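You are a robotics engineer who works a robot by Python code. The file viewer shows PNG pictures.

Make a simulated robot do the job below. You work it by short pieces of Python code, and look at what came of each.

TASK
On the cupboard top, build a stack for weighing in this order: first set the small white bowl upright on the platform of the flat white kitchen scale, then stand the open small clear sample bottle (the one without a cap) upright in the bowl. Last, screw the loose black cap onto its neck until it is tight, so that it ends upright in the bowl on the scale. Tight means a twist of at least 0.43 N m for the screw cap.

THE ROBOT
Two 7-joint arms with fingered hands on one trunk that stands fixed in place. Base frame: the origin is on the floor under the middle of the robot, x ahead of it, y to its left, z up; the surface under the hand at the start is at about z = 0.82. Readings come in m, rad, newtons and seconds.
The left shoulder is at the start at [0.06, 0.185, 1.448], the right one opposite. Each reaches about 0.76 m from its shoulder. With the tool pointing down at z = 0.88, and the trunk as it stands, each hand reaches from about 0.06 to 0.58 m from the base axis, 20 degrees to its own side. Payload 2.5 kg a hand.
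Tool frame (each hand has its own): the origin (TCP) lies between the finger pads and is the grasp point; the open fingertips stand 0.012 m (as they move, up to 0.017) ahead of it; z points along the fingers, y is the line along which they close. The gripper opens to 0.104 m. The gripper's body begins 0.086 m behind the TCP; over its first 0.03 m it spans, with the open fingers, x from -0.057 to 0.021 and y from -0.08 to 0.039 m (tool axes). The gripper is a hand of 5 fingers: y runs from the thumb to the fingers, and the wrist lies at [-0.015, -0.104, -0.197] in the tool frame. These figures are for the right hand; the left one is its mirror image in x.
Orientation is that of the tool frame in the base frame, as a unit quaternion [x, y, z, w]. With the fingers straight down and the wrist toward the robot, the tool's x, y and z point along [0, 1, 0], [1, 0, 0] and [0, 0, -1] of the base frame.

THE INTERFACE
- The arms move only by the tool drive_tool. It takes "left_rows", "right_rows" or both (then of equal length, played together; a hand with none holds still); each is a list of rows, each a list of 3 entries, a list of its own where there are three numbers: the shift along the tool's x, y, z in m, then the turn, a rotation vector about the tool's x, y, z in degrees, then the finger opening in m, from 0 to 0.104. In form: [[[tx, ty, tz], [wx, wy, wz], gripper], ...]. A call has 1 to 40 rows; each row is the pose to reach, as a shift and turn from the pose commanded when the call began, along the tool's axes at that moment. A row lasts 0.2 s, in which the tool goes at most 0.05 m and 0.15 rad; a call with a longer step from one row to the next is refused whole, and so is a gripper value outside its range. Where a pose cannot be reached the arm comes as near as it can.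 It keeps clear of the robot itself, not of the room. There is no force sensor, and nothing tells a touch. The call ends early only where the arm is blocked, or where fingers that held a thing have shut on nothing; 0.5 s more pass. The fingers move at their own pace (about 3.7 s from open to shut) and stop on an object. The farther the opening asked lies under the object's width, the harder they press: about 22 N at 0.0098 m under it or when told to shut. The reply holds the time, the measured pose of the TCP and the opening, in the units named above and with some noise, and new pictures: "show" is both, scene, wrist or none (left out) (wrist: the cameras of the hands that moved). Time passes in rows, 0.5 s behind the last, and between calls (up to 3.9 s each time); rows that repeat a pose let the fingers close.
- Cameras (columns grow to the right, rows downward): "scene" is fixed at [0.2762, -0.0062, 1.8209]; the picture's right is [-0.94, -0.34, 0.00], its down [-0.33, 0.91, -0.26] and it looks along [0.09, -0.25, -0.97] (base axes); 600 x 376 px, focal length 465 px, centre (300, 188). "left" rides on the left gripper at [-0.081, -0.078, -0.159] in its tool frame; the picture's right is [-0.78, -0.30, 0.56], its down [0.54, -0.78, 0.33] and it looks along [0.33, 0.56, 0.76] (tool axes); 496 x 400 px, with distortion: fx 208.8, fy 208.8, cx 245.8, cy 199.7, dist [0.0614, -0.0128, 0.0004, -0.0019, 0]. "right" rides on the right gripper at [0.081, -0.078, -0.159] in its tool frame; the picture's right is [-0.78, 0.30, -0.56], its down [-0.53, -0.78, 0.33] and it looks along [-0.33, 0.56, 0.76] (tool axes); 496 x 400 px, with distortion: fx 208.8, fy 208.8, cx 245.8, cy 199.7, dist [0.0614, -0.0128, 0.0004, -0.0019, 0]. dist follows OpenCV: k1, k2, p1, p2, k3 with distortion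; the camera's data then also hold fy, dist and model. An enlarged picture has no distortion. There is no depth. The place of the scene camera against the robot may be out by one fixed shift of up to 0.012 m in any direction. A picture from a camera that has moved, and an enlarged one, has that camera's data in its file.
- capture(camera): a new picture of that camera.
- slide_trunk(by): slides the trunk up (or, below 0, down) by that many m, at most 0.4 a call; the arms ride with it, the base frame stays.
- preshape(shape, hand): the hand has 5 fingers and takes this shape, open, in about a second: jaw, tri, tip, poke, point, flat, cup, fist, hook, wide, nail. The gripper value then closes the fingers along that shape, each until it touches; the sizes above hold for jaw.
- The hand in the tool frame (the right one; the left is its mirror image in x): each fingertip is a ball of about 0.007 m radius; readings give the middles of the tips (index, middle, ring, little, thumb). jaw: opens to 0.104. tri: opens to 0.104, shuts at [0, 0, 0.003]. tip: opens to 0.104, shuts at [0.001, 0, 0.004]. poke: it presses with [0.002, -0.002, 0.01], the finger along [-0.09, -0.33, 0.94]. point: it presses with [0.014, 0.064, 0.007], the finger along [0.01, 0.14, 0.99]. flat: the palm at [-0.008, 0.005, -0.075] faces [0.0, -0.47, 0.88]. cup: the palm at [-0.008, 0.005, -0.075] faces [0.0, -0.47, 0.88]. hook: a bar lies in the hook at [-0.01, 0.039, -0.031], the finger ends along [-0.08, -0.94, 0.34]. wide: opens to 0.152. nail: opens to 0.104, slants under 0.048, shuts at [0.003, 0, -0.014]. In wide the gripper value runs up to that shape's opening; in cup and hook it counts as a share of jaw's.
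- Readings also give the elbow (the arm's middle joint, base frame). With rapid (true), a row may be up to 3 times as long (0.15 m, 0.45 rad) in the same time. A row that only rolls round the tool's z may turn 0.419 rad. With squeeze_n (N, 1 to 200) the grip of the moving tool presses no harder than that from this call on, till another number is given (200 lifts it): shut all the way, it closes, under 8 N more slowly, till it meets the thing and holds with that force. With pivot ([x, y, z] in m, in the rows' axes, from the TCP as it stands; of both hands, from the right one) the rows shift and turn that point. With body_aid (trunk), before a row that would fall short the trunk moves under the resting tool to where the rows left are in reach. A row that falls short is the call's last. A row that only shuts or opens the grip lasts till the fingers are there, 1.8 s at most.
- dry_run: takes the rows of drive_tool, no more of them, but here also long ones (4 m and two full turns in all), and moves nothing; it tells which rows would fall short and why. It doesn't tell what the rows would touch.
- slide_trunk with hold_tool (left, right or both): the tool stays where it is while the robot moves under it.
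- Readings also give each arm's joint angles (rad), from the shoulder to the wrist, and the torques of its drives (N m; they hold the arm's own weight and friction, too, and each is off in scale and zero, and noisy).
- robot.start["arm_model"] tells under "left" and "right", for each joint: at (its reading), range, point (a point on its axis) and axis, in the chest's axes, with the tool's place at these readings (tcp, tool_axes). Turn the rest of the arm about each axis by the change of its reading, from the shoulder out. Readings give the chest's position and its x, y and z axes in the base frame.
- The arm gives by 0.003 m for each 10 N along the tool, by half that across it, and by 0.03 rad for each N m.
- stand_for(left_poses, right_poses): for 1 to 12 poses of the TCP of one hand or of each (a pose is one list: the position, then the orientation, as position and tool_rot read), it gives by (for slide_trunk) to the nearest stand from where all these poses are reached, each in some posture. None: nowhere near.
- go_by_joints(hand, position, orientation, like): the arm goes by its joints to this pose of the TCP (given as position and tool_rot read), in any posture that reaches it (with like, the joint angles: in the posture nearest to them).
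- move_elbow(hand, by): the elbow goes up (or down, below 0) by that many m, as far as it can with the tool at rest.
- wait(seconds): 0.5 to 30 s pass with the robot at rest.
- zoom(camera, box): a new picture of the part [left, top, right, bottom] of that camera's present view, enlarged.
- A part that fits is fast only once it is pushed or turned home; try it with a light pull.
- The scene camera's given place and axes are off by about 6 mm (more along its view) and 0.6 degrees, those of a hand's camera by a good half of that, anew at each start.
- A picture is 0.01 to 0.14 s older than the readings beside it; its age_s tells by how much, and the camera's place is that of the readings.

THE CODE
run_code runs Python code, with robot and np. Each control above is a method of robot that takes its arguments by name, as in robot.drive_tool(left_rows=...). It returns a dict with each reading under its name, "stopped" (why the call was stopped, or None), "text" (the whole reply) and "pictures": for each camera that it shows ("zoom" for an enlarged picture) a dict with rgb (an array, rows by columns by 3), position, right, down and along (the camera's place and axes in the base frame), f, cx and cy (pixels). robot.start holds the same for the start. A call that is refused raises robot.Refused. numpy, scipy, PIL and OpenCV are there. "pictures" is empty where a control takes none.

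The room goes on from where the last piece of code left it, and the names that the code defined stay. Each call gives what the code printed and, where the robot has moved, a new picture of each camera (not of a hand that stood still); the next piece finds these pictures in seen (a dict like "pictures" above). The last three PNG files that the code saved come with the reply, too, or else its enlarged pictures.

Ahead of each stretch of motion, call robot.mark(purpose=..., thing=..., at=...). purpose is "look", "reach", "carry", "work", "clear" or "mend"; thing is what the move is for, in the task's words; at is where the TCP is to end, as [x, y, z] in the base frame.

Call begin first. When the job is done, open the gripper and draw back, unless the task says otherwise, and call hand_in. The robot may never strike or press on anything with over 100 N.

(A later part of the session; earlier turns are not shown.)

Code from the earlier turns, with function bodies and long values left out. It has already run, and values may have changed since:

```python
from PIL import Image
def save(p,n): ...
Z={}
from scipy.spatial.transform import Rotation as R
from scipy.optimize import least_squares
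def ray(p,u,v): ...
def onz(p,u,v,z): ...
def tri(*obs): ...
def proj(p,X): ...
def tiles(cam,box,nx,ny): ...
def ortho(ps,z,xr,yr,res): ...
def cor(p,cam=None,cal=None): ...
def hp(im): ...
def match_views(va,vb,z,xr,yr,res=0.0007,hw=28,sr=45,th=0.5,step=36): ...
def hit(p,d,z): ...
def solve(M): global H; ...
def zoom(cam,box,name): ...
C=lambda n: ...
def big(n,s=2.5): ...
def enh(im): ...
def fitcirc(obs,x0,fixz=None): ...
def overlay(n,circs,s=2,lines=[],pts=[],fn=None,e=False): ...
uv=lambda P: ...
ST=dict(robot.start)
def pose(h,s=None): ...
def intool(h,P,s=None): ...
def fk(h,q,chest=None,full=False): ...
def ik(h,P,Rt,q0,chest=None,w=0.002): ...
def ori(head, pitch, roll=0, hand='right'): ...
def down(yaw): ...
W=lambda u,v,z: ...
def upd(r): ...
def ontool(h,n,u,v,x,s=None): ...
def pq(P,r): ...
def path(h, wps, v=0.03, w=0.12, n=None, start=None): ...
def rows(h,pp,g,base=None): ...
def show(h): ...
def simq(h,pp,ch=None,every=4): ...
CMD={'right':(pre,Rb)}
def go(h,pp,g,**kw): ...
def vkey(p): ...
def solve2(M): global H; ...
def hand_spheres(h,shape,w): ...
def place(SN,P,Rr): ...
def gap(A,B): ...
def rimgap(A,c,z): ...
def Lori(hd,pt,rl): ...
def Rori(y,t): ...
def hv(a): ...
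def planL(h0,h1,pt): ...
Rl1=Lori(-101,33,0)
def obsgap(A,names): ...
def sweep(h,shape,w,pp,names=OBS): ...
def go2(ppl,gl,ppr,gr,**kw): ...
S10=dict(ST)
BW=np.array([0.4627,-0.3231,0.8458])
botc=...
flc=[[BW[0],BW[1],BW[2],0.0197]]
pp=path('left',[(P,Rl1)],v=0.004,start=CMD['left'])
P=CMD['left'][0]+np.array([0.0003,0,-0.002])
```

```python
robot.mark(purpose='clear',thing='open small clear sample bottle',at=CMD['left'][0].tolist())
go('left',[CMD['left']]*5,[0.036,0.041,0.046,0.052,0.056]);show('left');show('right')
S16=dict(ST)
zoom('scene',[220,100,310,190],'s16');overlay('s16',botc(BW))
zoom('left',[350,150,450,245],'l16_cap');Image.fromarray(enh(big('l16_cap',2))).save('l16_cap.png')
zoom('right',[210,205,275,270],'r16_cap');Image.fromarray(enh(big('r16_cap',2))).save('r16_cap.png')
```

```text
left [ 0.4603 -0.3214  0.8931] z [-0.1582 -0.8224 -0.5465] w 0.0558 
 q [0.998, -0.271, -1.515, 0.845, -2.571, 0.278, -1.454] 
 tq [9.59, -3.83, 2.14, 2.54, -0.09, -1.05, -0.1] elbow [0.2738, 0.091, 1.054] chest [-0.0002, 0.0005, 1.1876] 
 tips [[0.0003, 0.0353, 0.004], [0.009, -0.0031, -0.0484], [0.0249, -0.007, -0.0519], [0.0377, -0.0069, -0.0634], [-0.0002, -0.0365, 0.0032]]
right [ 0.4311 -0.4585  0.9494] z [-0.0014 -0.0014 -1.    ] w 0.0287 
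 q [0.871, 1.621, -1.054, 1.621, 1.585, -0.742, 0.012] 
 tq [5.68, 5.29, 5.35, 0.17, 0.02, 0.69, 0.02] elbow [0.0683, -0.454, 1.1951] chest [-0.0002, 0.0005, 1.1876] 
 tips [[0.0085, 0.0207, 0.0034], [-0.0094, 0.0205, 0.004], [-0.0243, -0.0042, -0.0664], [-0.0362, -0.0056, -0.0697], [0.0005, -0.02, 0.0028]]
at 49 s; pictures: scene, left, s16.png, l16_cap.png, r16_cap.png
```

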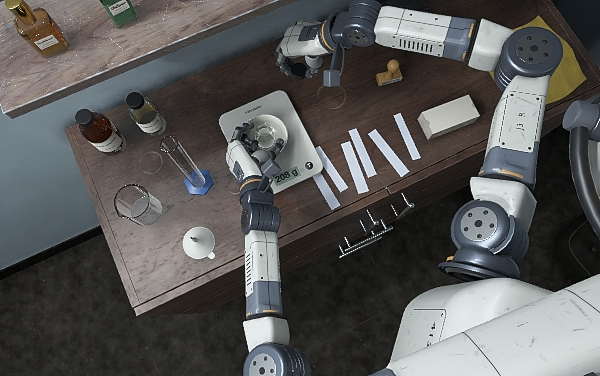

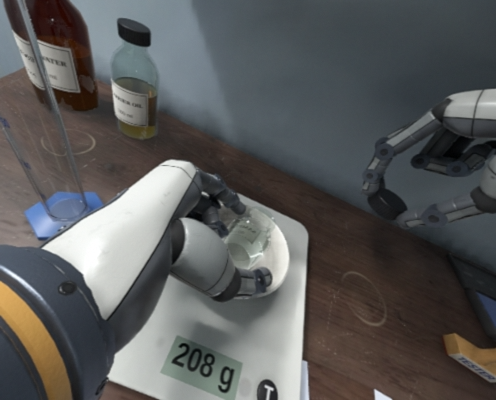

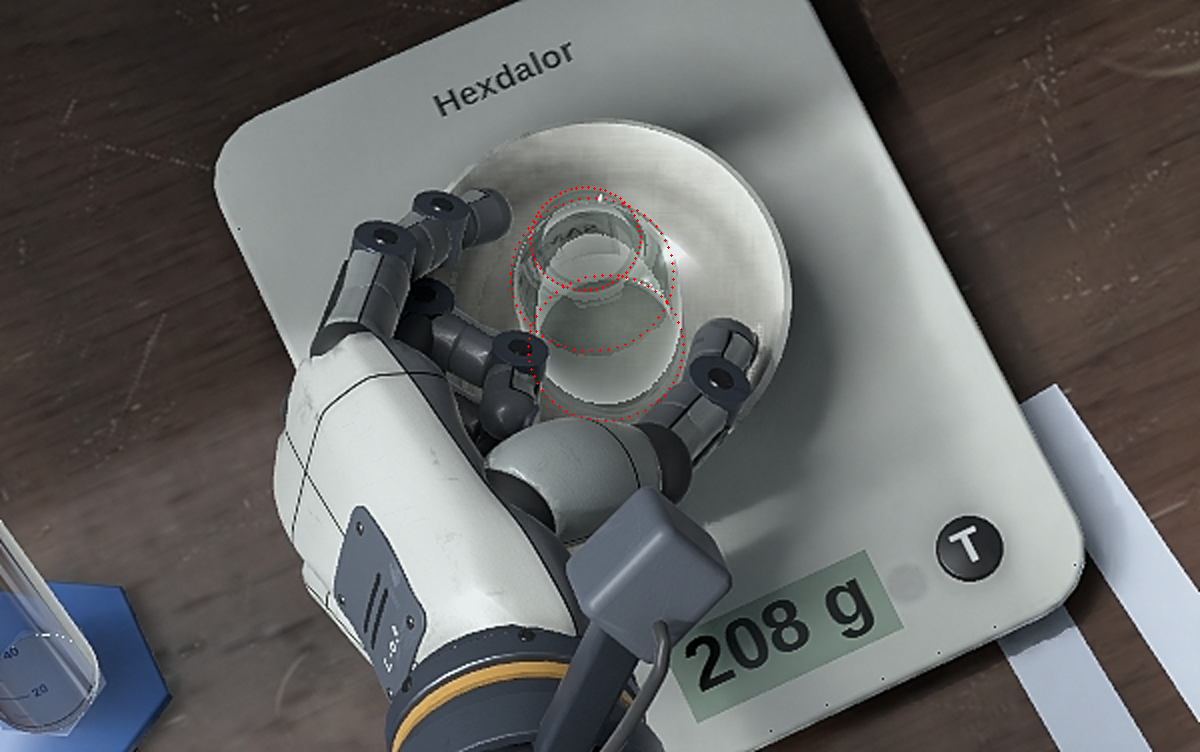

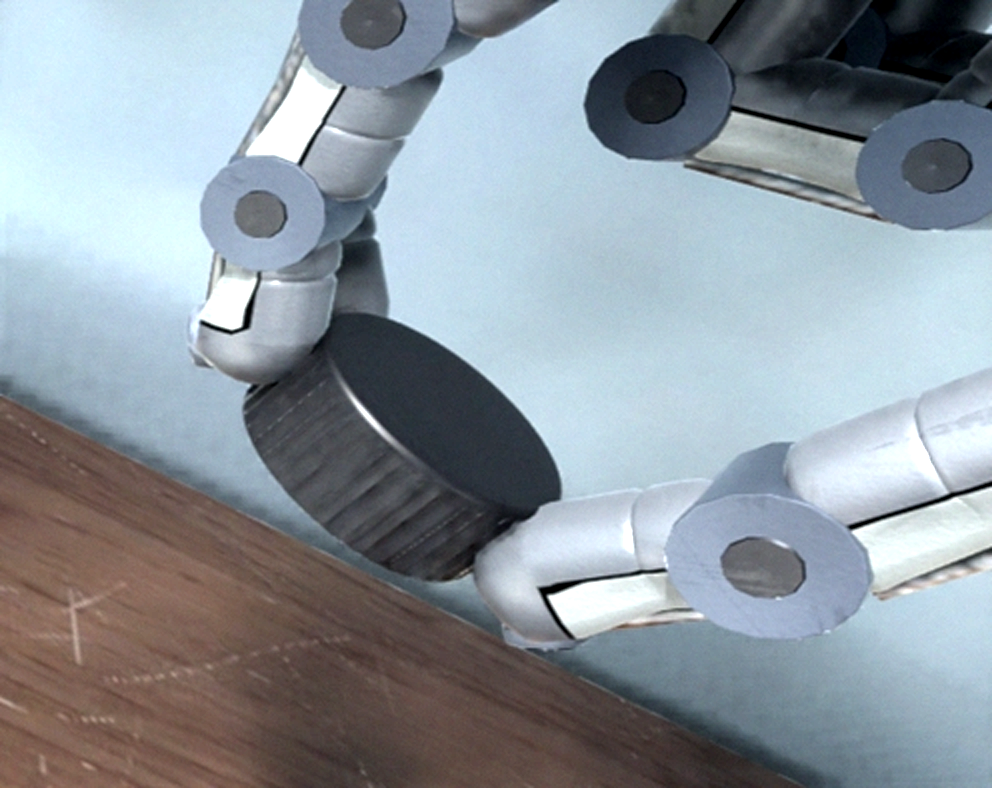

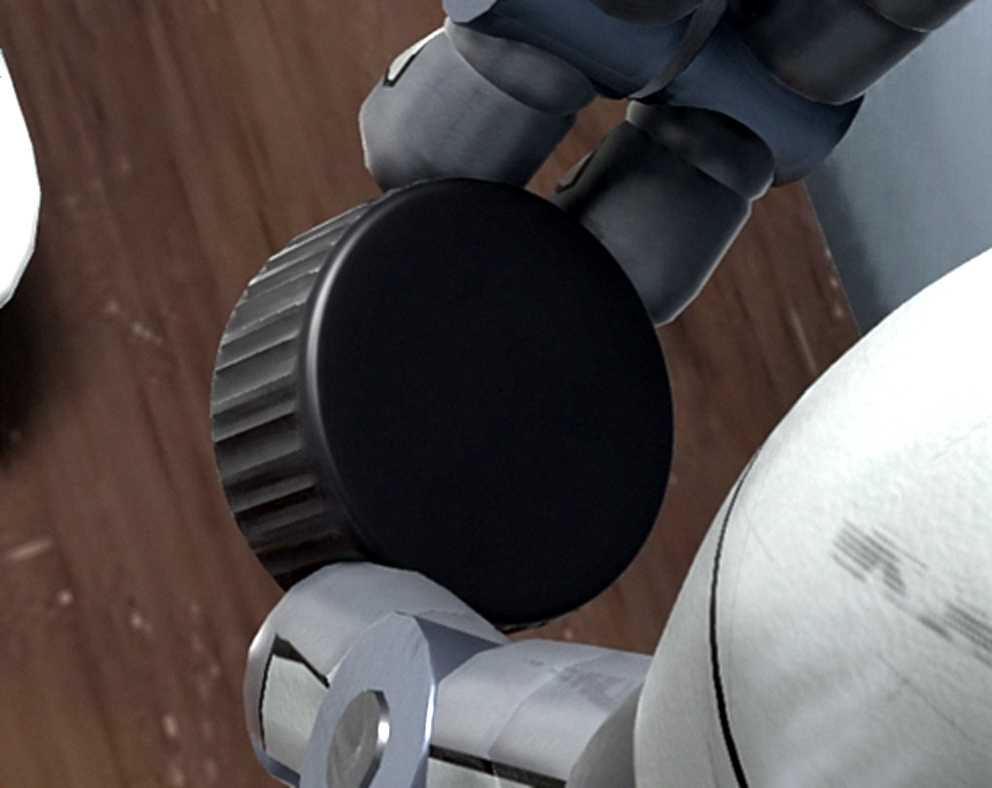

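```python
def fitcyl(obs,x0,prior=None):
    # obs: (name,scale,pts,depth below top,radius); x: centre of top, tilt a,b
    def f(x):
        n=np.array([x[3],x[4],1.]);n/=np.linalg.norm(n);e1=np.cross([0,1,0],n);e1/=np.linalg.norm(e1);e2=np.cross(n,e1);t=np.linspace(0,2*np.pi,2000);res=[]
        for nm,s,pts,dz,r in obs:
            p=C(nm);c=x[:3]-dz*n;cir=c+r*(np.outer(np.cos(t),e1)+np.outer(np.sin(t),e2))
            for u,v in pts:
                o,d=ray(p,u/s,v/s);X=o+d*((c-o)@n)/(d@n)
                res.append(np.sign(np.linalg.norm(X-c)-r)*np.linalg.norm(np.cross(cir-o,d),axis=1).min())
        if prior is not None: res+=list((x-np.array(x0))*prior)
        return res
    r=least_squares(f,x0,x_scale=[.01,.01,.01,.3,.3],diff_step=None);return r.x,np.abs(r.fun).max()
p,r=pose('right')
cf=fitcyl([('l16_cap',2,[(350,312),(400,324),(460,358),(520,413),(555,465),(562,492)],0.0005,0.0165),('l16_cap',2,[(243,408),(262,455),(310,515),(370,560),(435,581),(465,574)],0.012,0.017),
 ('r16_cap',2,[(460,178),(550,203),(625,275),(670,380),(667,490),(620,575),(550,620)],0.0005,0.0165),('r16_cap',2,[(285,247),(235,308),(211,400),(225,495),(270,575)],0.012,0.017)],[p[0],p[1],p[2],0,0]);print(cf)
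capT=intool('right',cf[0][:3]);nT=r.inv().apply(np.array([cf[0][3],cf[0][4],1]));nT/=np.linalg.norm(nT);print(capT,nT)
zoom('scene',[245,116,285,152],'s16b');overlay('s16b',botc(BW),e=True)
zoom('right',[50,100,145,200],'r16b');overlay('r16b',botc(BW))
zoom('left',[205,190,295,280],'l16b');overlay('l16b',botc(BW))
```

```text
(array([ 0.4332, -0.4598,  0.9495, -0.0002,  0.0517]), np.float64(0.00044615734519248726))
[-0.0013  0.0021 -0.0001] [ 0.0502 -0.0016 -0.9987]
at 49 s; pictures: s16b.png, r16b.png, l16b.png
```

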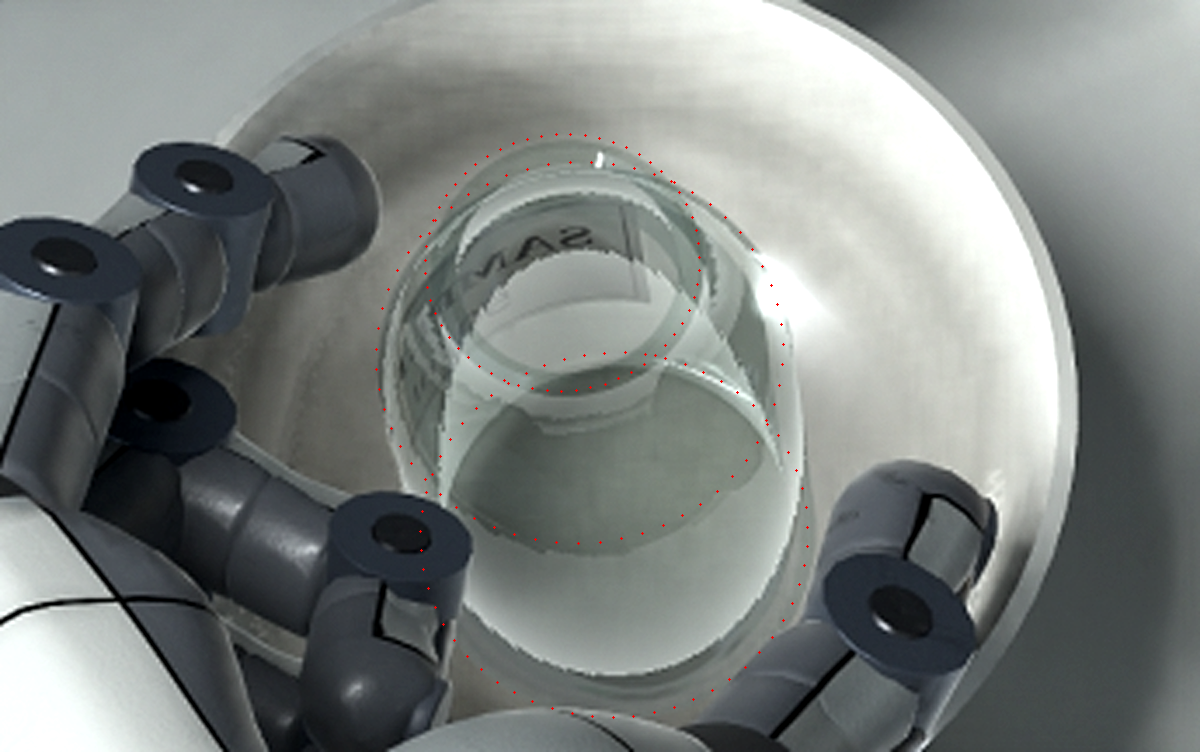

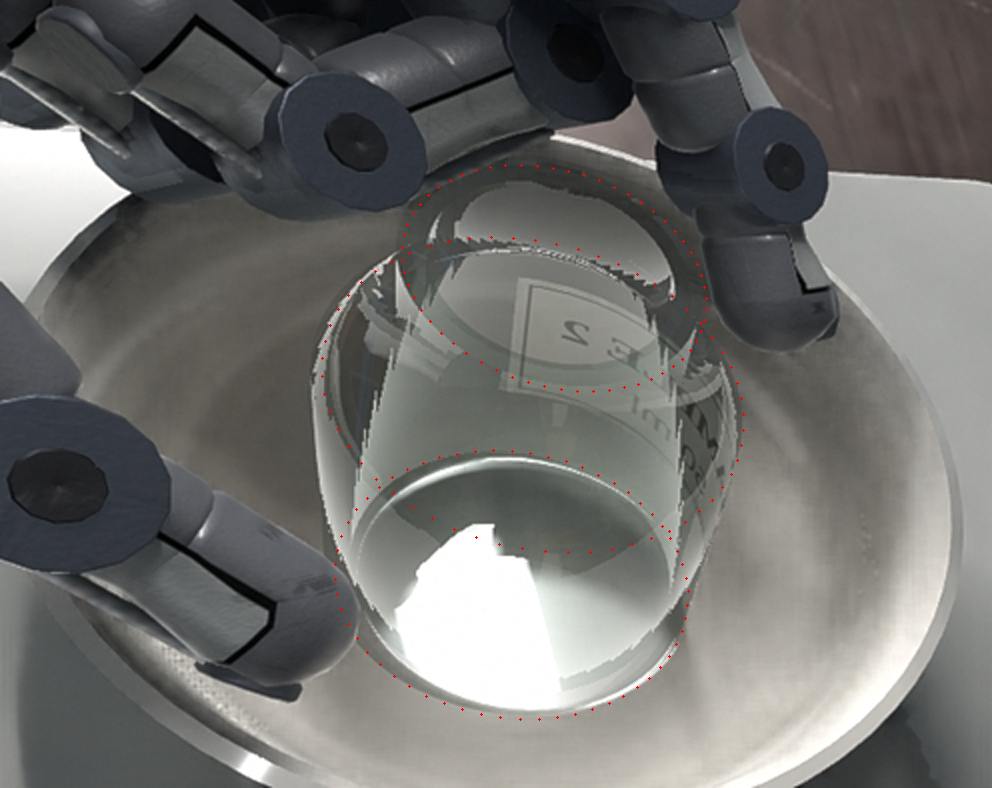

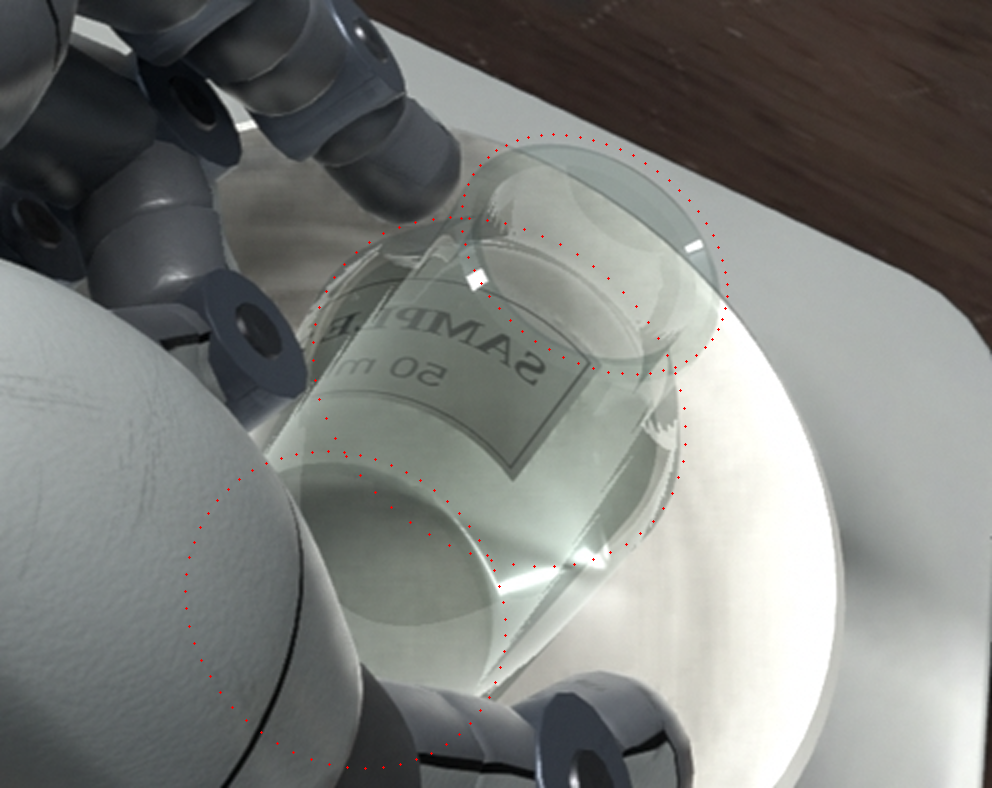

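```python
def tri_tool(obs):
    A=np.zeros((3,3));b=np.zeros(3);rs=[]
    for n,u,v,h,s in obs:
        o,d=ray(C(n),u/2,v/2);p,r=pose(h,s);o=r.inv().apply(o-p);d=r.inv().apply(d)
        if h=='left': o[0]*=-1;d[0]*=-1
        Mx=np.eye(3)-np.outer(d,d);A+=Mx;b+=Mx@o;rs.append((o,Mx))
    x=np.linalg.solve(A,b);return x,[round(float(np.linalg.norm(Mx@(x-o))),4) for o,Mx in rs]
print('cam',tri_tool([('s_lhand',728,124,'left',robot.start),('s16',647,567,'left',S16),('s_hand',856,588,'right',robot.start)]))
S13={'left_position':[0.4593,-0.3207,0.9081],'left_tool_rot':S16['left_tool_rot']}
for n,a,b in [('iPIP',(607,121),(396,221)),('iDIP',(658,275),(465,193)),('mPIP',(505,186),(448,291)),('mDIP',(314,180),(520,358)),('tIP',(258,426),(692,344))]:
    print(n,tri_tool([('r13',*a,'left',S13),('s13',*b,'left',S13)]))
for n,u,v,x in [('iPIP',437,319,.0165),('iDIP',350,444,.016),('mPIP',413,290,-.0015),('rPIP',593,373,-.019),('rDIP',772,398,-.018),('tIP',672,622,.009),('tMCP',925,495,0),('iMCP',730,125,0.011),('itip',335,520,.008),('ttip',522,660,0)]: print('R',n,ontool('right','l10_rh',u/2,v/2,x,S10))
print('cube px size',150/ (Z['s16']['f']*2)*0.78)
```

```text
cam (array([ 0.0863, -0.0828, -0.1708]), [0.0005, 0.0004, 0.0001])
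iPIP (array([ 0.0128,  0.0417, -0.0342]), [0.0001, 0.0001])
iDIP (array([ 0.0102,  0.0358, -0.0094]), [0.0001, 0.0001])
mPIP (array([-0.0017,  0.0259, -0.0308]), [0.0003, 0.0003])
mDIP (array([-0.0006, -0.0005, -0.0411]), [0.0001, 0.0001])
tIP (array([ 0.0089, -0.0334, -0.0171]), [0.0001, 0.0001])
R iPIP [ 0.0165  0.0348 -0.0338]
R iDIP [ 0.016   0.0283 -0.0095]
R mPIP [-0.0015  0.0468 -0.0327]
R rPIP [-0.019   0.0162 -0.036 ]
R rDIP [-0.018  -0.0076 -0.0481]
R tIP [ 0.009  -0.0315 -0.0167]
R tMCP [ 0.     -0.0375 -0.0506]
R iMCP [ 0.011   0.027  -0.0785]
R itip [0.008 0.021 0.004]
R ttip [ 0.     -0.0203  0.0044]
cube px size 0.03009259259259259
at 49 s; pictures: none, as the robot has not moved
```

```python
def hand_spheres(h,shape,w,curl=True):
    xi=0.009 if shape=='tri' else 0.0;ch=[]
    ch.append(('index',[(xi,w/2+.007,.004,.007),((xi*2+.008)/3,w/2+.016,-.0095,.008),(.009 if xi else .005,(.028 if xi else .032)+.28*w,-.034,.0088),(.011,.02,-.073,.011)]))
    if shape=='tri': ch.append(('mid',[(-.009,w/2+.007,.004,.007),(-.009,w/2+.02,-.009,.008),(-.009,.036+.28*w,-.033,.0088),(-.009,.022,-.068,.011)]))
    elif curl: ch.append(('mid',[(-.0096,-.002,-.059,.007),(-.009,0,-.041,.008),(-.009,.026,-.031,.0088),(-.009,.022,-.068,.011)]))
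    else: ch.append(('mid',[(-.009,-.004,-.047,.007),(-.009,.005,-.032,.008),(-.009,.032,-.033,.0088),(-.009,.022,-.068,.011)]))
    if curl:
        ch.append(('ring',[(-.025,-.005,-.066,.007),(-.026,-.008,-.048,.008),(-.027,.016,-.036,.0088),(-.028,.017,-.072,.011)]))
        ch.append(('little',[(-.036,-.006,-.069,.007),(-.039,-.01,-.052,.008),(-.043,.012,-.046,.0088),(-.046,.008,-.08,.011)]))
    else:
        ch.append(('ring',[(-.0245,-.008,-.0555,.007),(-.026,-.001,-.04,.008),(-.027,.025,-.039,.0088),(-.028,.017,-.072,.011)]))
        ch.append(('little',[(-.036,-.008,-.0615,.007),(-.039,-.003,-.046,.008),(-.043,.017,-.048,.0088),(-.046,.008,-.08,.011)]))
    ch.append(('thumb',[(0,-w/2-.007,.003,.008),(0,-w/2-.016,-.017,.0095),(0,-.03-.25*w,-.0506,.0115),(0,-.035,-.085,.017)]))
    for x,x2 in [(.008,-.002),(-.018,-.015),(-.044,-.028)]: ch.append(('palm',[(x,.012,-.08,.014),(x2,-.05,-.125,.024)]))
    ch.append(('flange',[(-.015,-.06,-.138,.033),(-.015,-.085,-.17,.034),(-.015,-.104,-.197,.052)]))
    ch.append(('cam',[(.0863,-.083,-.171,.02),(.0864,-.083,-.171,.02)]));ch.append(('brk',[(.0863,-.083,-.171,.009),(.01,-.08,-.163,.009)]))
    S=[];N=[]
    for n,c in ch:
        c=np.array(c)
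        for a,b in zip(c[:-1],c[1:]):
            for t in np.linspace(0,1,max(2,int(np.linalg.norm((b-a)[:3])/0.005)+1)): S.append(a+(b-a)*t);N.append(n)
    S=np.array(S)
    if h=='left': S[:,0]*=-1
    return S,N
NK=np.array([0.4621,-0.3229,0.9228]);BX=np.array([0.4623,-0.323,0.8455])
LS=hand_spheres('left','tip',0.036);RS=hand_spheres('right','tri',0.029);RSo=hand_spheres('right','tri',0.039,False)
for pt,hg_ in [(29,0.0505),(31,0.049),(34,0.0465),(38,0.043)]:
  for rl in [0,4,8]:
    Rl=Lori(-101,pt,rl);L=place(LS,BX+[0,0,hg_]-Rl.apply([0,0,.003]),Rl)
    print('pitch',pt,'roll',rl,'rim %.4f'%rimgap(L,BW[:2],0.881)[0])
    for t,SS in [(3,RS),(3,RSo),(12,RSo)]:
        o=[]
        for y in range(-105,46,15):
            Rr=Rori(y,t);g=gap(place(SS,NK+[0,0,0.0]-Rr.apply([0,0.002,.0035]),Rr),L);o.append(f'{y}:{g[0]*1000:.0f}{g[1][:2]}/{g[2][:2]}')
        print('   tilt',t,' '.join(o))
```

```text
pitch 29 roll 0 rim 0.0016
   tilt 3 -105:7th/mi -90:5fl/ca -75:1fl/ca -60:7th/th -45:5th/th -30:6th/th -15:7th/th 0:9in/in 15:8mi/in 30:7mi/in 45:5mi/in
   tilt 3 -105:4th/mi -90:5fl/ca -75:1fl/ca -60:3th/th -45:2th/th -30:3th/th -15:5in/in 0:5in/in 15:5in/in 30:4in/in 45:0mi/in
   tilt 12 -105:-3fl/ca -90:-9fl/ca -75:1fl/ca -60:3th/th -45:2th/th -30:3th/th -15:6in/in 0:6in/in 15:4mi/in 30:3mi/in 45:-0mi/in
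pitch 29 roll 4 rim 0.0027
   tilt 3 -105:7th/mi -90:8th/mi -75:9fl/ca -60:9th/th -45:7th/th -30:6in/in -15:6in/in 0:7in/in 15:6mi/in 30:5mi/in 45:2mi/in
   tilt 3 -105:3th/mi -90:5th/mi -75:9fl/ca -60:6th/th -45:4th/th -30:5in/in -15:2in/in 0:3in/in 15:3in/in 30:1mi/in 45:-2mi/in
   tilt 12 -105:3th/mi -90:-1fl/ca -75:5fl/ca -60:6th/th -45:4th/th -30:5th/th -15:4in/in 0:3in/in 15:2mi/in 30:0mi/in 45:-2mi/in
pitch 29 roll 8 rim 0.0038
   tilt 3 -105:6th/mi -90:8th/mi -75:11th/mi -60:10in/in -45:7in/in -30:4in/in -15:3in/in 0:4in/in 15:4mi/in 30:2mi/in 45:1mi/in
   tilt 3 -105:3th/mi -90:5th/mi -75:9th/mi -60:8th/th -45:6th/th -30:3in/in -15:0in/in 0:0in/in 15:1in/in 30:-1mi/in 45:-4mi/in
   tilt 12 -105:3th/mi -90:5th/mi -75:9th/mi -60:8th/th -45:6th/th -30:4in/in -15:1in/in 0:1in/in 15:-0mi/in 30:-2mi/in 45:-5mi/in
pitch 31 roll 0 rim 0.0017
   tilt 3 -105:7th/mi -90:2fl/ca -75:-3fl/ca -60:4fl/ca -45:6th/th -30:6th/th -15:8th/th 0:9in/in 15:8in/in 30:7in/in 45:4mi/in
   tilt 3 -105:3th/mi -90:2fl/ca -75:-3fl/ca -60:3th/th -45:2th/th -30:4th/th -15:6in/in 0:5in/in 15:4in/in 30:3in/in 45:-0mi/in
   tilt 12 -105:-6fl/ca -90:-13fl/ca -75:-4fl/ca -60:3th/th -45:2th/th -30:4th/th -15:7in/in 0:6in/in 15:5mi/in 30:3mi/in 45:-1mi/in
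pitch 31 roll 4 rim 0.0028
   tilt 3 -105:6th/mi -90:8th/mi -75:5fl/ca -60:9th/th -45:8th/th -30:7in/in -15:6in/in 0:7in/in 15:6in/in 30:5mi/in 45:2mi/in
   tilt 3 -105:3th/mi -90:4th/mi -75:5fl/ca -60:6th/th -45:4th/th -30:6in/in -15:3in/in 0:3in/in 15:2in/in 30:1in/in 45:-2mi/in
   tilt 12 -105:3th/mi -90:-5fl/ca -75:0fl/ca -60:6th/th -45:4th/th -30:6th/th -15:4in/in 0:4in/in 15:3mi/in 30:1mi/in 45:-3mi/in
pitch 31 roll 8 rim 0.0040
   tilt 3 -105:6th/mi -90:8th/mi -75:11th/mi -60:11in/in -45:8in/in -30:5in/in -15:4in/in 0:4in/in 15:4in/in 30:3mi/in 45:-0mi/in
   tilt 3 -105:3th/mi -90:4th/mi -75:8th/mi -60:8th/th -45:7th/th -30:3in/in -15:1in/in 0:1in/in 15:-0in/in 30:-1in/in 45:-5mi/in
   tilt 12 -105:3th/mi -90:4th/mi -75:7fl/ca -60:8th/th -45:7th/th -30:5in/in -15:2in/in 0:1in/in 15:1mi/in 30:-2mi/in 45:-5mi/in
pitch 34 roll 0 rim 0.0017
   tilt 3 -105:7th/mi -90:-1fl/ca -75:-8fl/ca -60:-2fl/ca -45:6th/th -30:7th/th -15:3ca/ca 0:10in/in 15:7in/in 30:6in/in 45:3mi/in
   tilt 3 -105:3th/mi -90:-1fl/ca -75:-8fl/ca -60:-2fl/ca -45:3th/th -30:4th/th -15:3ca/ca 0:6in/in 15:3in/in 30:1in/in 45:-2mi/in
   tilt 12 -105:-8fl/ca -90:-18fl/ca -75:-10fl/ca -60:4th/th -45:3th/th -30:4th/th -15:7in/in 0:7in/in 15:5in/in 30:2in/in 45:-2mi/in
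pitch 34 roll 4 rim 0.0028
   tilt 3 -105:6th/mi -90:7th/mi -75:1fl/ca -60:3fl/ca -45:9th/th -30:8in/in -15:7in/in 0:8in/in 15:5in/in 30:4in/in 45:1mi/in
   tilt 3 -105:3th/mi -90:4th/mi -75:1fl/ca -60:3fl/ca -45:5th/th -30:7th/th -15:4in/in 0:4in/in 15:1in/in 30:-1in/in 45:-4mi/in
   tilt 12 -105:3th/mi -90:-9fl/ca -75:-6fl/ca -60:6th/th -45:5th/th -30:7th/th -15:5in/in 0:5in/in 15:3in/in 30:0in/in 45:-4mi/in
pitch 34 roll 8 rim 0.0039
   tilt 3 -105:5th/in -90:7th/mi -75:10th/mi -60:11fl/ca -45:9in/in -30:6in/in -15:5in/in 0:5in/in 15:3in/in 30:2in/in 45:-1mi/in
   tilt 3 -105:1th/in -90:4th/mi -75:8th/mi -60:9th/th -45:7th/th -30:5in/in -15:2in/in 0:1in/in 15:-1in/in 30:-3in/in 45:-6mi/in
   tilt 12 -105:2th/mi -90:2fl/ca -75:1fl/ca -60:9th/th -45:7th/th -30:6in/in -15:3in/in 0:2in/in 15:1in/in 30:-2in/in 45:-6mi/in
pitch 38 roll 0 rim 0.0015
   tilt 3 -105:5th/pa -90:-3fl/ca -75:-14fl/ca -60:-10fl/ca -45:5fl/ca -30:8th/th -15:-2ca/ca 0:8ca/ca 15:5in/in 30:4in/in 45:1mi/in
   tilt 3 -105:1th/pa -90:-3fl/ca -75:-14fl/ca -60:-10fl/ca -45:3th/th -30:5th/th -15:-2ca/ca 0:6in/in 15:1in/in 30:-1in/in 45:-3mi/in
   tilt 12 -105:-11fl/ca -90:-24fl/ca -75:-18fl/ca -60:0fl/ca -45:3th/th -30:5th/th -15:9in/in 0:7in/in 15:3in/in 30:0in/in 45:-4mi/in
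pitch 38 roll 4 rim 0.0026
   tilt 3 -105:4th/pa -90:7th/mi -75:-3fl/ca -60:-4fl/ca -45:8fl/ca -30:10in/in -15:7ca/ca 0:7in/in 15:3in/in 30:2in/in 45:-1mi/in
   tilt 3 -105:-0th/pa -90:4th/mi -75:-3fl/ca -60:-4fl/ca -45:6th/th -30:7th/th -15:5in/in 0:4in/in 15:-1in/in 30:-3in/in 45:-5mi/in
   tilt 12 -105:1th/pa -90:-12fl/ca -75:-13fl/ca -60:1fl/ca -45:6th/th -30:7th/th -15:6in/in 0:5in/in 15:1in/in 30:-2in/in 45:-5mi/in
pitch 38 roll 8 rim 0.0037
   tilt 3 -105:2th/in -90:6th/pa -75:9fl/ca -60:5fl/ca -45:10in/in -30:7in/in -15:6in/in 0:5in/in 15:1in/in 30:-0in/in 45:-3mi/in
   tilt 3 -105:-2th/in -90:3th/pa -75:7th/mi -60:5fl/ca -45:8th/th -30:6in/in -15:3in/in 0:2in/in 15:-2in/in 30:-5in/in 45:-7mi/in
   tilt 12 -105:-1th/pa -90:0fl/ca -75:-5fl/ca -60:5fl/ca -45:8th/th -30:7in/in -15:4in/in 0:3in/in 15:-1in/in 30:-4in/in 45:-7mi/in
at 49 s; pictures: none, as the robot has not moved
```

```python
Rh=Lori(-101,30.5,3);PH=BX+[0,0,0.0488]-Rh.apply([0,0,.0035]);print(PH)
nTu=nT/np.linalg.norm(nT)
def capori(y):
    a=np.cross(nTu,[0,0,-1.]);return down(y)*R.from_rotvec(a)
def cappose(y,top):
    Rr=capori(y);return (np.array(top)-Rr.apply(capT),Rr)
print(capori(25).apply(nTu))
hov=cappose(25,NK+[0,0,0.022])
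ppr=path('right',[(np.array([0.455,-0.36,0.953]),capori(18)),hov],v=0.02,w=0.1,start=CMD['right'])
stroke=[cappose(y,NK+[0,0,0.004]) for y in np.linspace(25,-90,16)]
simq('right',ppr+stroke,every=3)
n=len(ppr)+len(stroke)
print(robot.dry_run(left_rows=rows('left',[(PH,Rh)]*n,0.03,CMD['left']),right_rows=rows('right',ppr+stroke,0.022,CMD['right']))['text'])
print(sweep('right','tri',0.03,ppr+stroke,['cyl','bowl']))
```

```text
[ 0.4628 -0.32    0.8961]
[-0.  0.  1.]
0 [ 0.88  1.61 -1.05  1.62  1.6  -0.76 -0.01] 0.0 elbow [ 0.0713 -0.455   1.191 ]
3 [ 0.9   1.54 -1.02  1.65  1.61 -0.82 -0.07] 0.0 elbow [ 0.087  -0.4538  1.1795]
6 [ 0.93  1.44 -1.    1.68  1.62 -0.88 -0.14] 0.0 elbow [ 0.107  -0.4502  1.1658]
9 [ 0.94  1.38 -1.01  1.7   1.61 -0.9  -0.18] 0.0 elbow [ 0.1217 -0.4462  1.1555]
12 [ 0.89  1.39 -1.05  1.82  1.29 -0.83  0.31] 0.0 elbow [ 0.1163 -0.4473  1.1549]
15 [ 0.88  1.35 -1.04  1.95  0.9  -1.04  0.97] 0.0 elbow [ 0.1246 -0.4443  1.1472]
18 [ 0.9   1.22 -1.03  1.98  0.71 -1.39  1.41] 0.0 elbow [ 0.1517 -0.4322  1.1282]
21 [ 0.95  1.05 -1.03  1.91  0.64 -1.73  1.74] 0.0 elbow [ 0.1873 -0.4098  1.1083]
24 [ 1.02  0.89 -1.06  1.74  0.65 -1.99  2.04] 0.0 elbow [ 0.2216 -0.3826  1.0988]
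25 [ 1.17  0.88 -1.25  1.67  0.78 -1.99  2.21] 0.0 elbow [ 0.2349 -0.3796  1.1199]
every row is in reach
left fingertips at the last pose, as now bent (base frame): [[0.495, -0.33, 0.896], [0.467, -0.274, 0.913], [0.466, -0.261, 0.901], [0.469, -0.247, 0.896], [0.426, -0.316, 0.893]]
right fingertips at the last pose, as now bent (base frame): [[0.472, -0.341, 0.923], [0.454, -0.341, 0.921], [0.435, -0.316, 0.99], [0.423, -0.314, 0.994], [0.463, -0.3, 0.923]]
{'cyl': 0.029, 'bowl': 0.033}
at 49 s; pictures: scene
```

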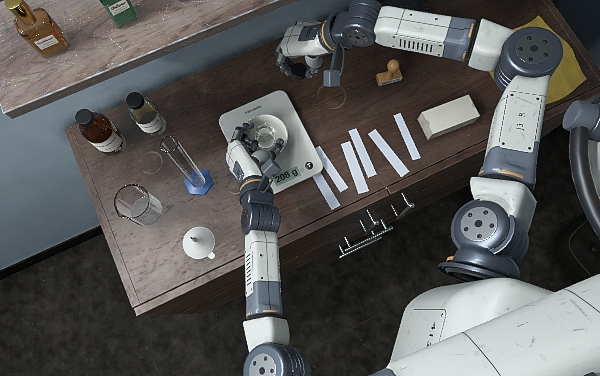

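```python
print(rimgap(place(hand_spheres('left','tip',0.05,False),PH,Rh),BW[:2],0.881))
Lo=place(hand_spheres('left','tip',0.052,False),PH,Rh);print(min(gap(place(RS,*p),Lo)[0] for p in ppr))
CMD['left']=(np.array([0.461,-0.3212,0.893]),Rl1)
ppl=path('left',[(PH,Rh)],n=len(ppr),start=CMD['left'])
robot.mark(purpose='carry',thing='loose black cap',at=(NK+[0,0,0.005]).tolist())
go2(ppl,0.052,ppr,0.022);show('left');print(PH);show('right');print(hov[0])
def capc():
    p,r=pose('right');c=p+r.apply(capT);b=c-0.012*r.apply(nTu);return [[*c,0.0167],[*b,0.017]]
zoom('scene',[220,100,310,190],'s17');overlay('s17',botc(BX))
zoom('left',[195,150,325,290],'l17');overlay('l17',botc(BX)+capc())
zoom('right',[170,170,300,310],'r17');overlay('r17',botc(BX)+capc())
```

```text
(np.float64(0.004881052967641308), 'ring')
0.015056764560590366
left [ 0.4632 -0.3198  0.8971] z [-0.1403 -0.8476 -0.5117] w 0.0522 
 q [0.944, -0.255, -1.45, 0.857, -2.679, 0.223, -1.459] 
 tq [9.06, -4.03, 2.29, 2.95, -0.12, -1.15, -0.12] elbow [0.2692, 0.1001, 1.0383] chest [0.0009, 0.0005, 1.188] 
 tips [[-0.0002, 0.0336, 0.0047], [0.0084, -0.0035, -0.0471], [0.0251, -0.0065, -0.0552], [0.037, -0.0088, -0.0614], [0.0004, -0.0336, 0.0033]]
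[ 0.4628 -0.32    0.8961]
right [ 0.4594 -0.3216  0.9443] z [-0.0208  0.0417 -0.9989] w 0.0285 
 q [1.007, 1.384, -1.093, 1.71, 1.613, -0.876, -0.175] 
 tq [6.81, 3.23, 5.49, 0.44, 0.25, 0.68, -0.06] elbow [0.1221, -0.4474, 1.1611] chest [0.0009, 0.0005, 1.188] 
 tips [[0.0096, 0.0226, 0.0035], [-0.0081, 0.0219, 0.003], [-0.0243, -0.0042, -0.0664], [-0.0362, -0.0056, -0.0697], [-0.0001, -0.0185, 0.002]]
[ 0.4596 -0.3226  0.9448]
at 51 s; pictures: scene, right, left, s17.png, l17.png, r17.png
```

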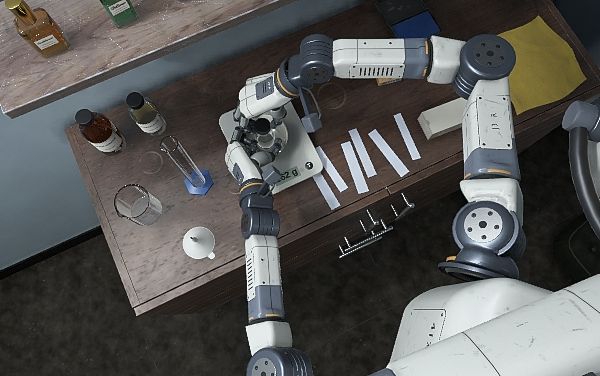

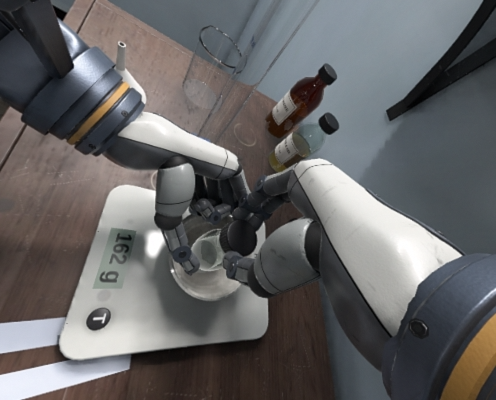

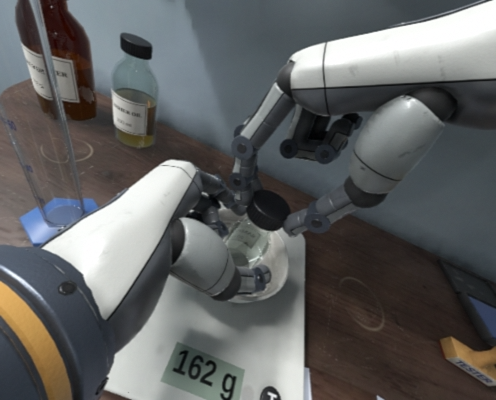

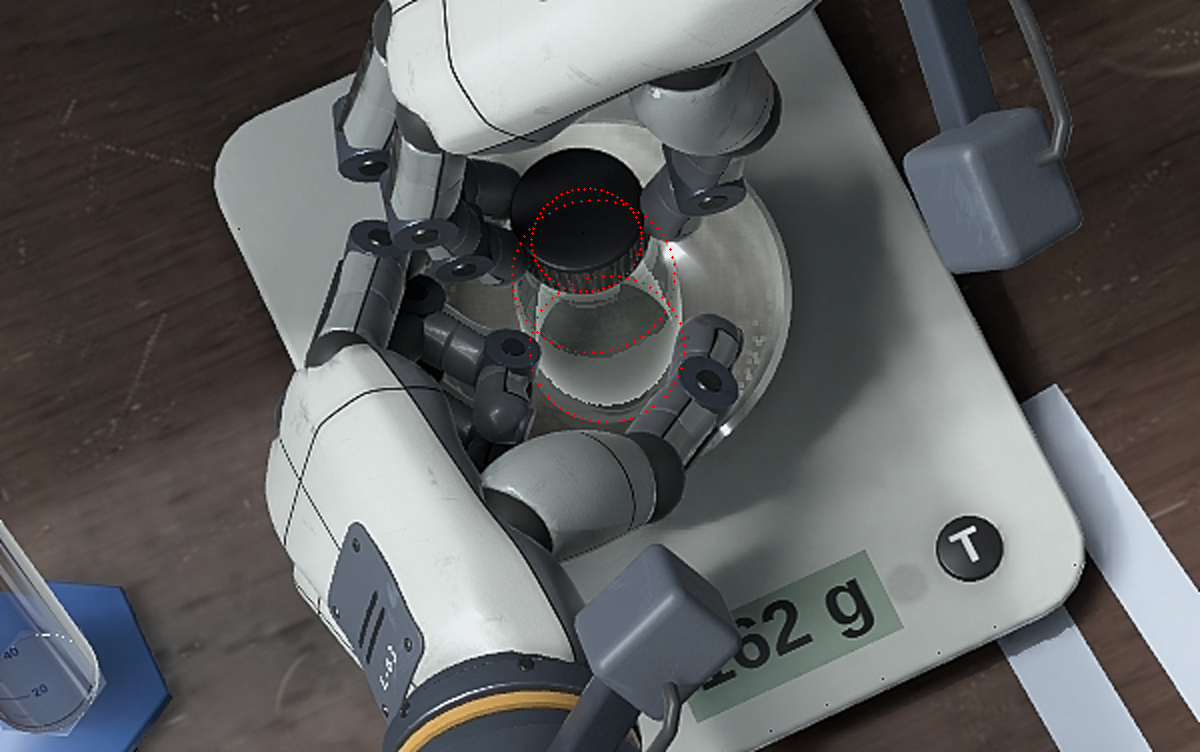

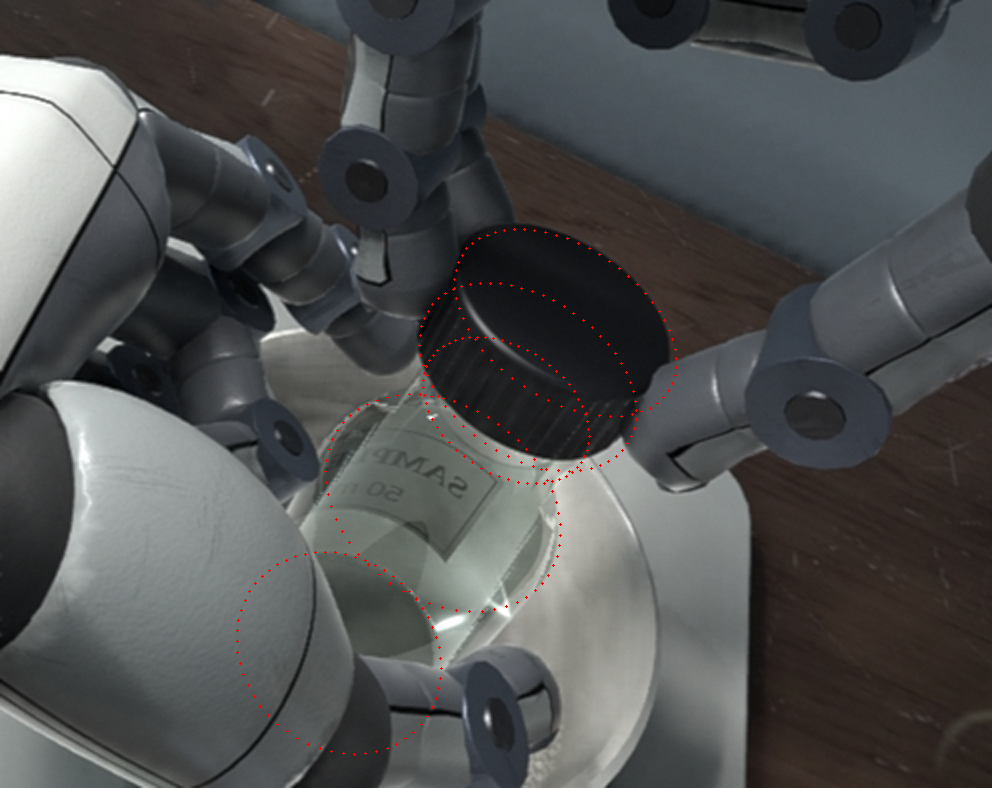

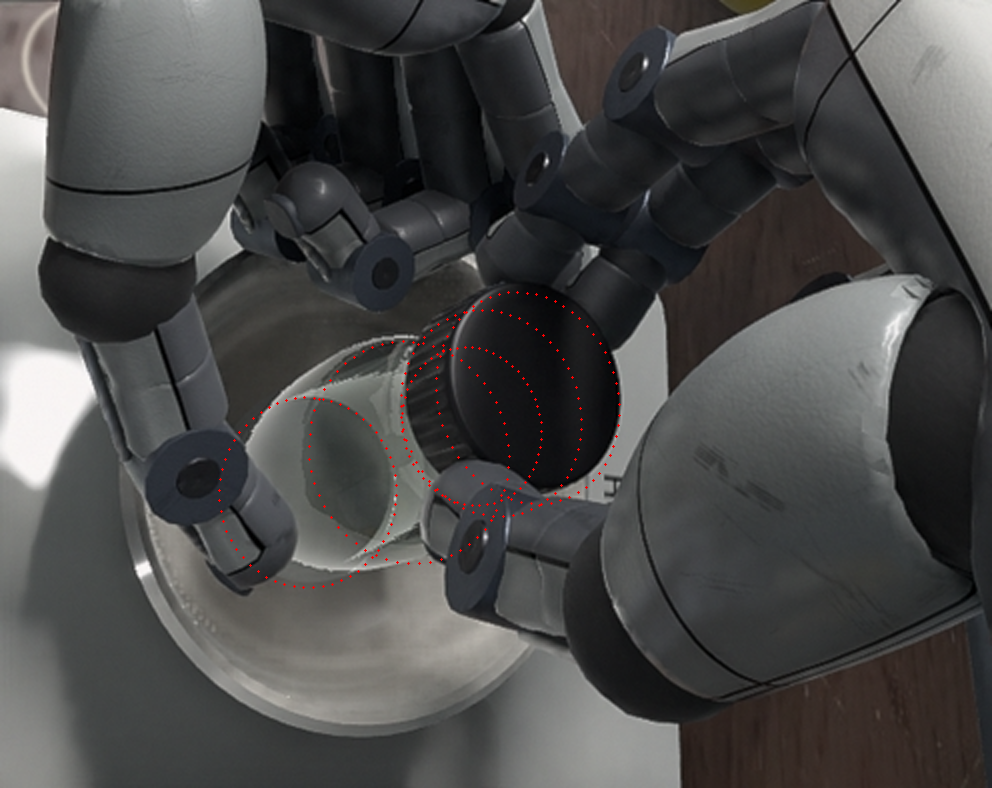

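```python
robot.mark(purpose='work',thing='open small clear sample bottle (held while the cap is screwed on)',at=PH.tolist())
go('left',[CMD['left']]*7,[0.048,0.044,0.04,0.035,0.03,0.024,0.024],squeeze_n=200);show('left');show('right')
zoom('scene',[220,100,310,190],'s18');overlay('s18',botc(BX))
zoom('left',[205,170,305,280],'l18');overlay('l18',botc(BX)+capc())
zoom('right',[80,170,300,340],'r18');overlay('r18',botc(BX)+capc())
```

```text
left [ 0.4631 -0.3198  0.8968] z [-0.1403 -0.8476 -0.5117] w 0.0351 
 q [0.944, -0.255, -1.452, 0.857, -2.679, 0.223, -1.459] 
 tq [9.22, -4.05, 2.3, 2.75, -0.08, -1.0, -0.04] elbow [0.2692, 0.1001, 1.0383] chest [0.0009, 0.0005, 1.188] 
 tips [[-0.0002, 0.0241, 0.0036], [0.0091, -0.003, -0.0588], [0.0251, -0.0062, -0.0635], [0.0359, -0.0064, -0.07], [-0.0004, -0.026, 0.0023]]
right [ 0.4594 -0.3218  0.9443] z [-0.0215  0.0445 -0.9988] w 0.0285 
 q [1.005, 1.384, -1.093, 1.709, 1.614, -0.876, -0.176] 
 tq [7.17, 3.43, 5.42, 0.9, 0.16, 0.67, 0.02] elbow [0.1221, -0.4474, 1.1611] chest [0.0009, 0.0005, 1.188] 
 tips [[0.0096, 0.0226, 0.0035], [-0.0081, 0.0219, 0.003], [-0.0243, -0.0042, -0.0664], [-0.0362, -0.0056, -0.0697], [-0.0001, -0.0185, 0.002]]
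at 53 s; pictures: scene, left, s18.png, l18.png, r18.png
```

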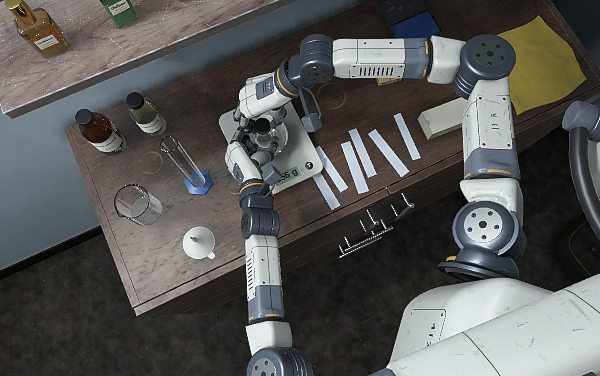

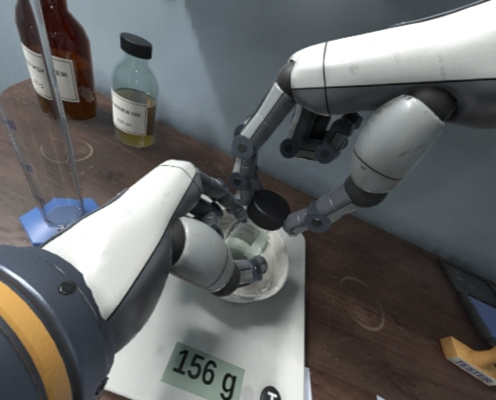

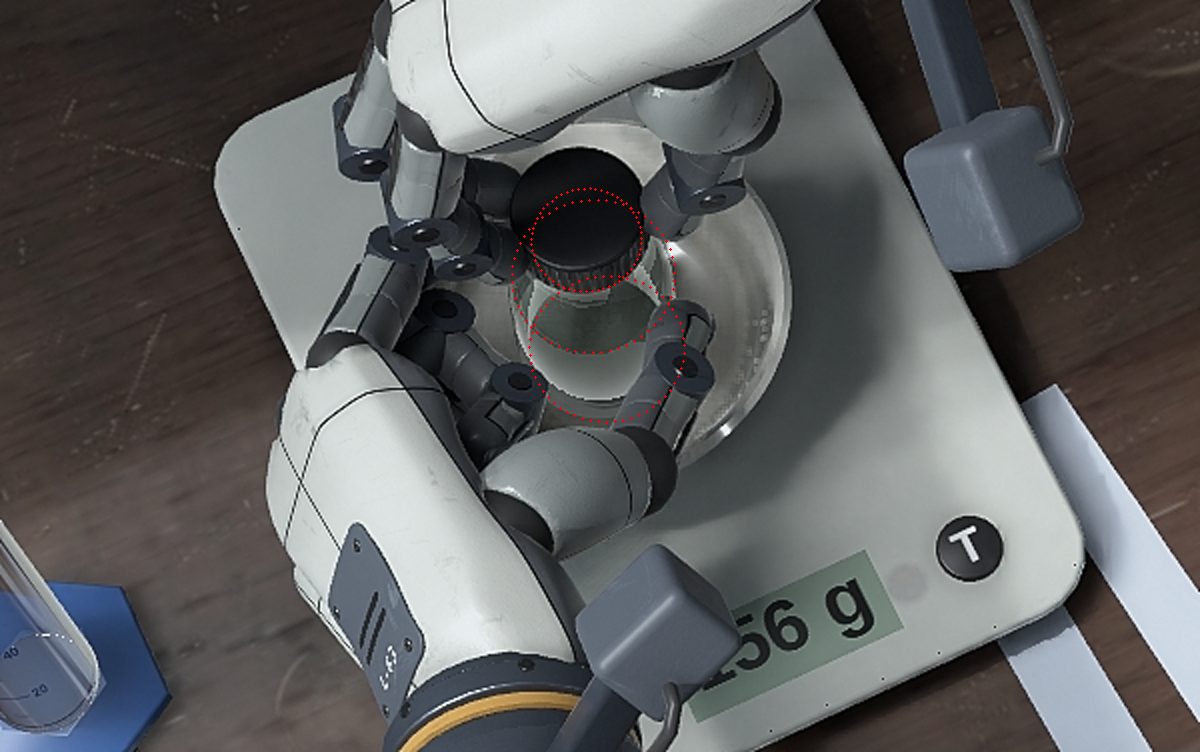

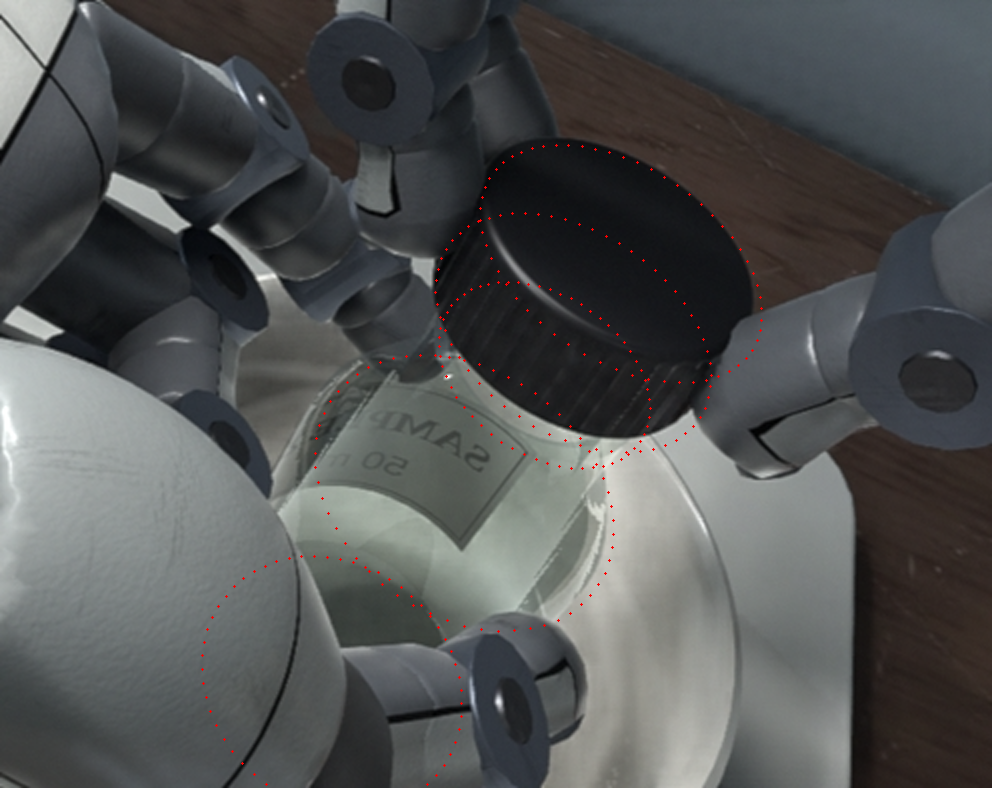

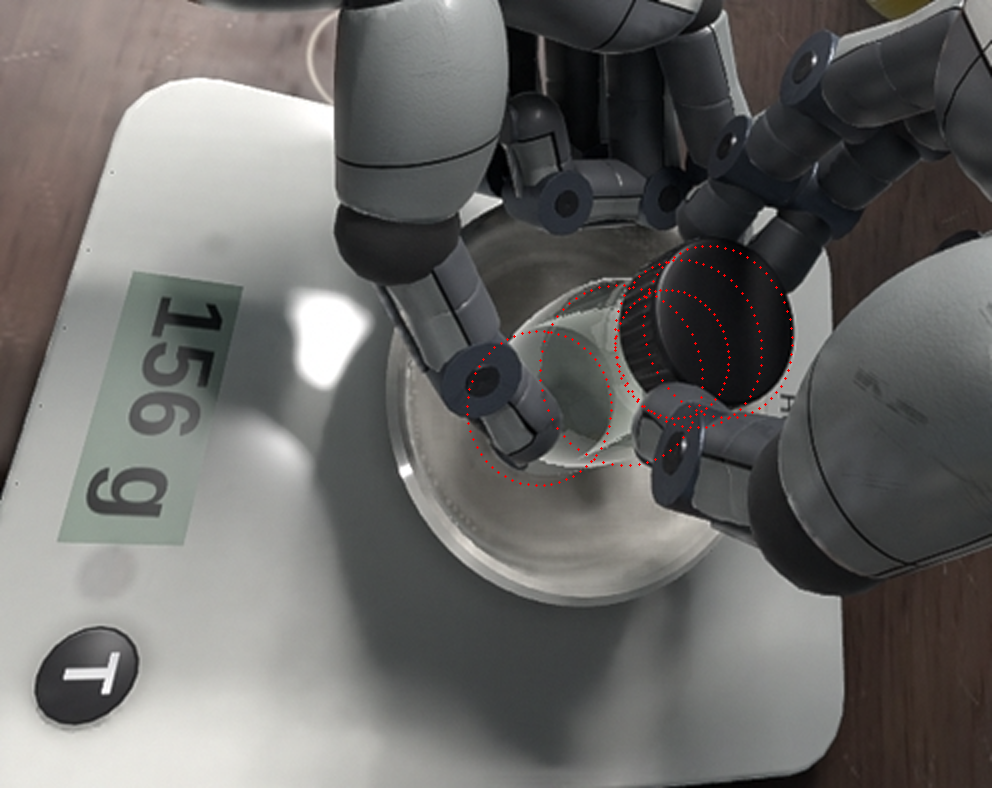

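```python
def gam(im): return (255*(im/255.)**0.55).astype(np.uint8)
def sv(n): Image.fromarray(gam(big(n,2))).save(n+'.png')
zoom('scene',[245,114,285,152],'s19');zoom('left',[225,183,300,258],'l19');zoom('right',[190,208,268,280],'r19')
for n in ['s19','l19','r19']: sv(n)
```

```text
at 53 s; pictures: s19.png, l19.png, r19.png
```

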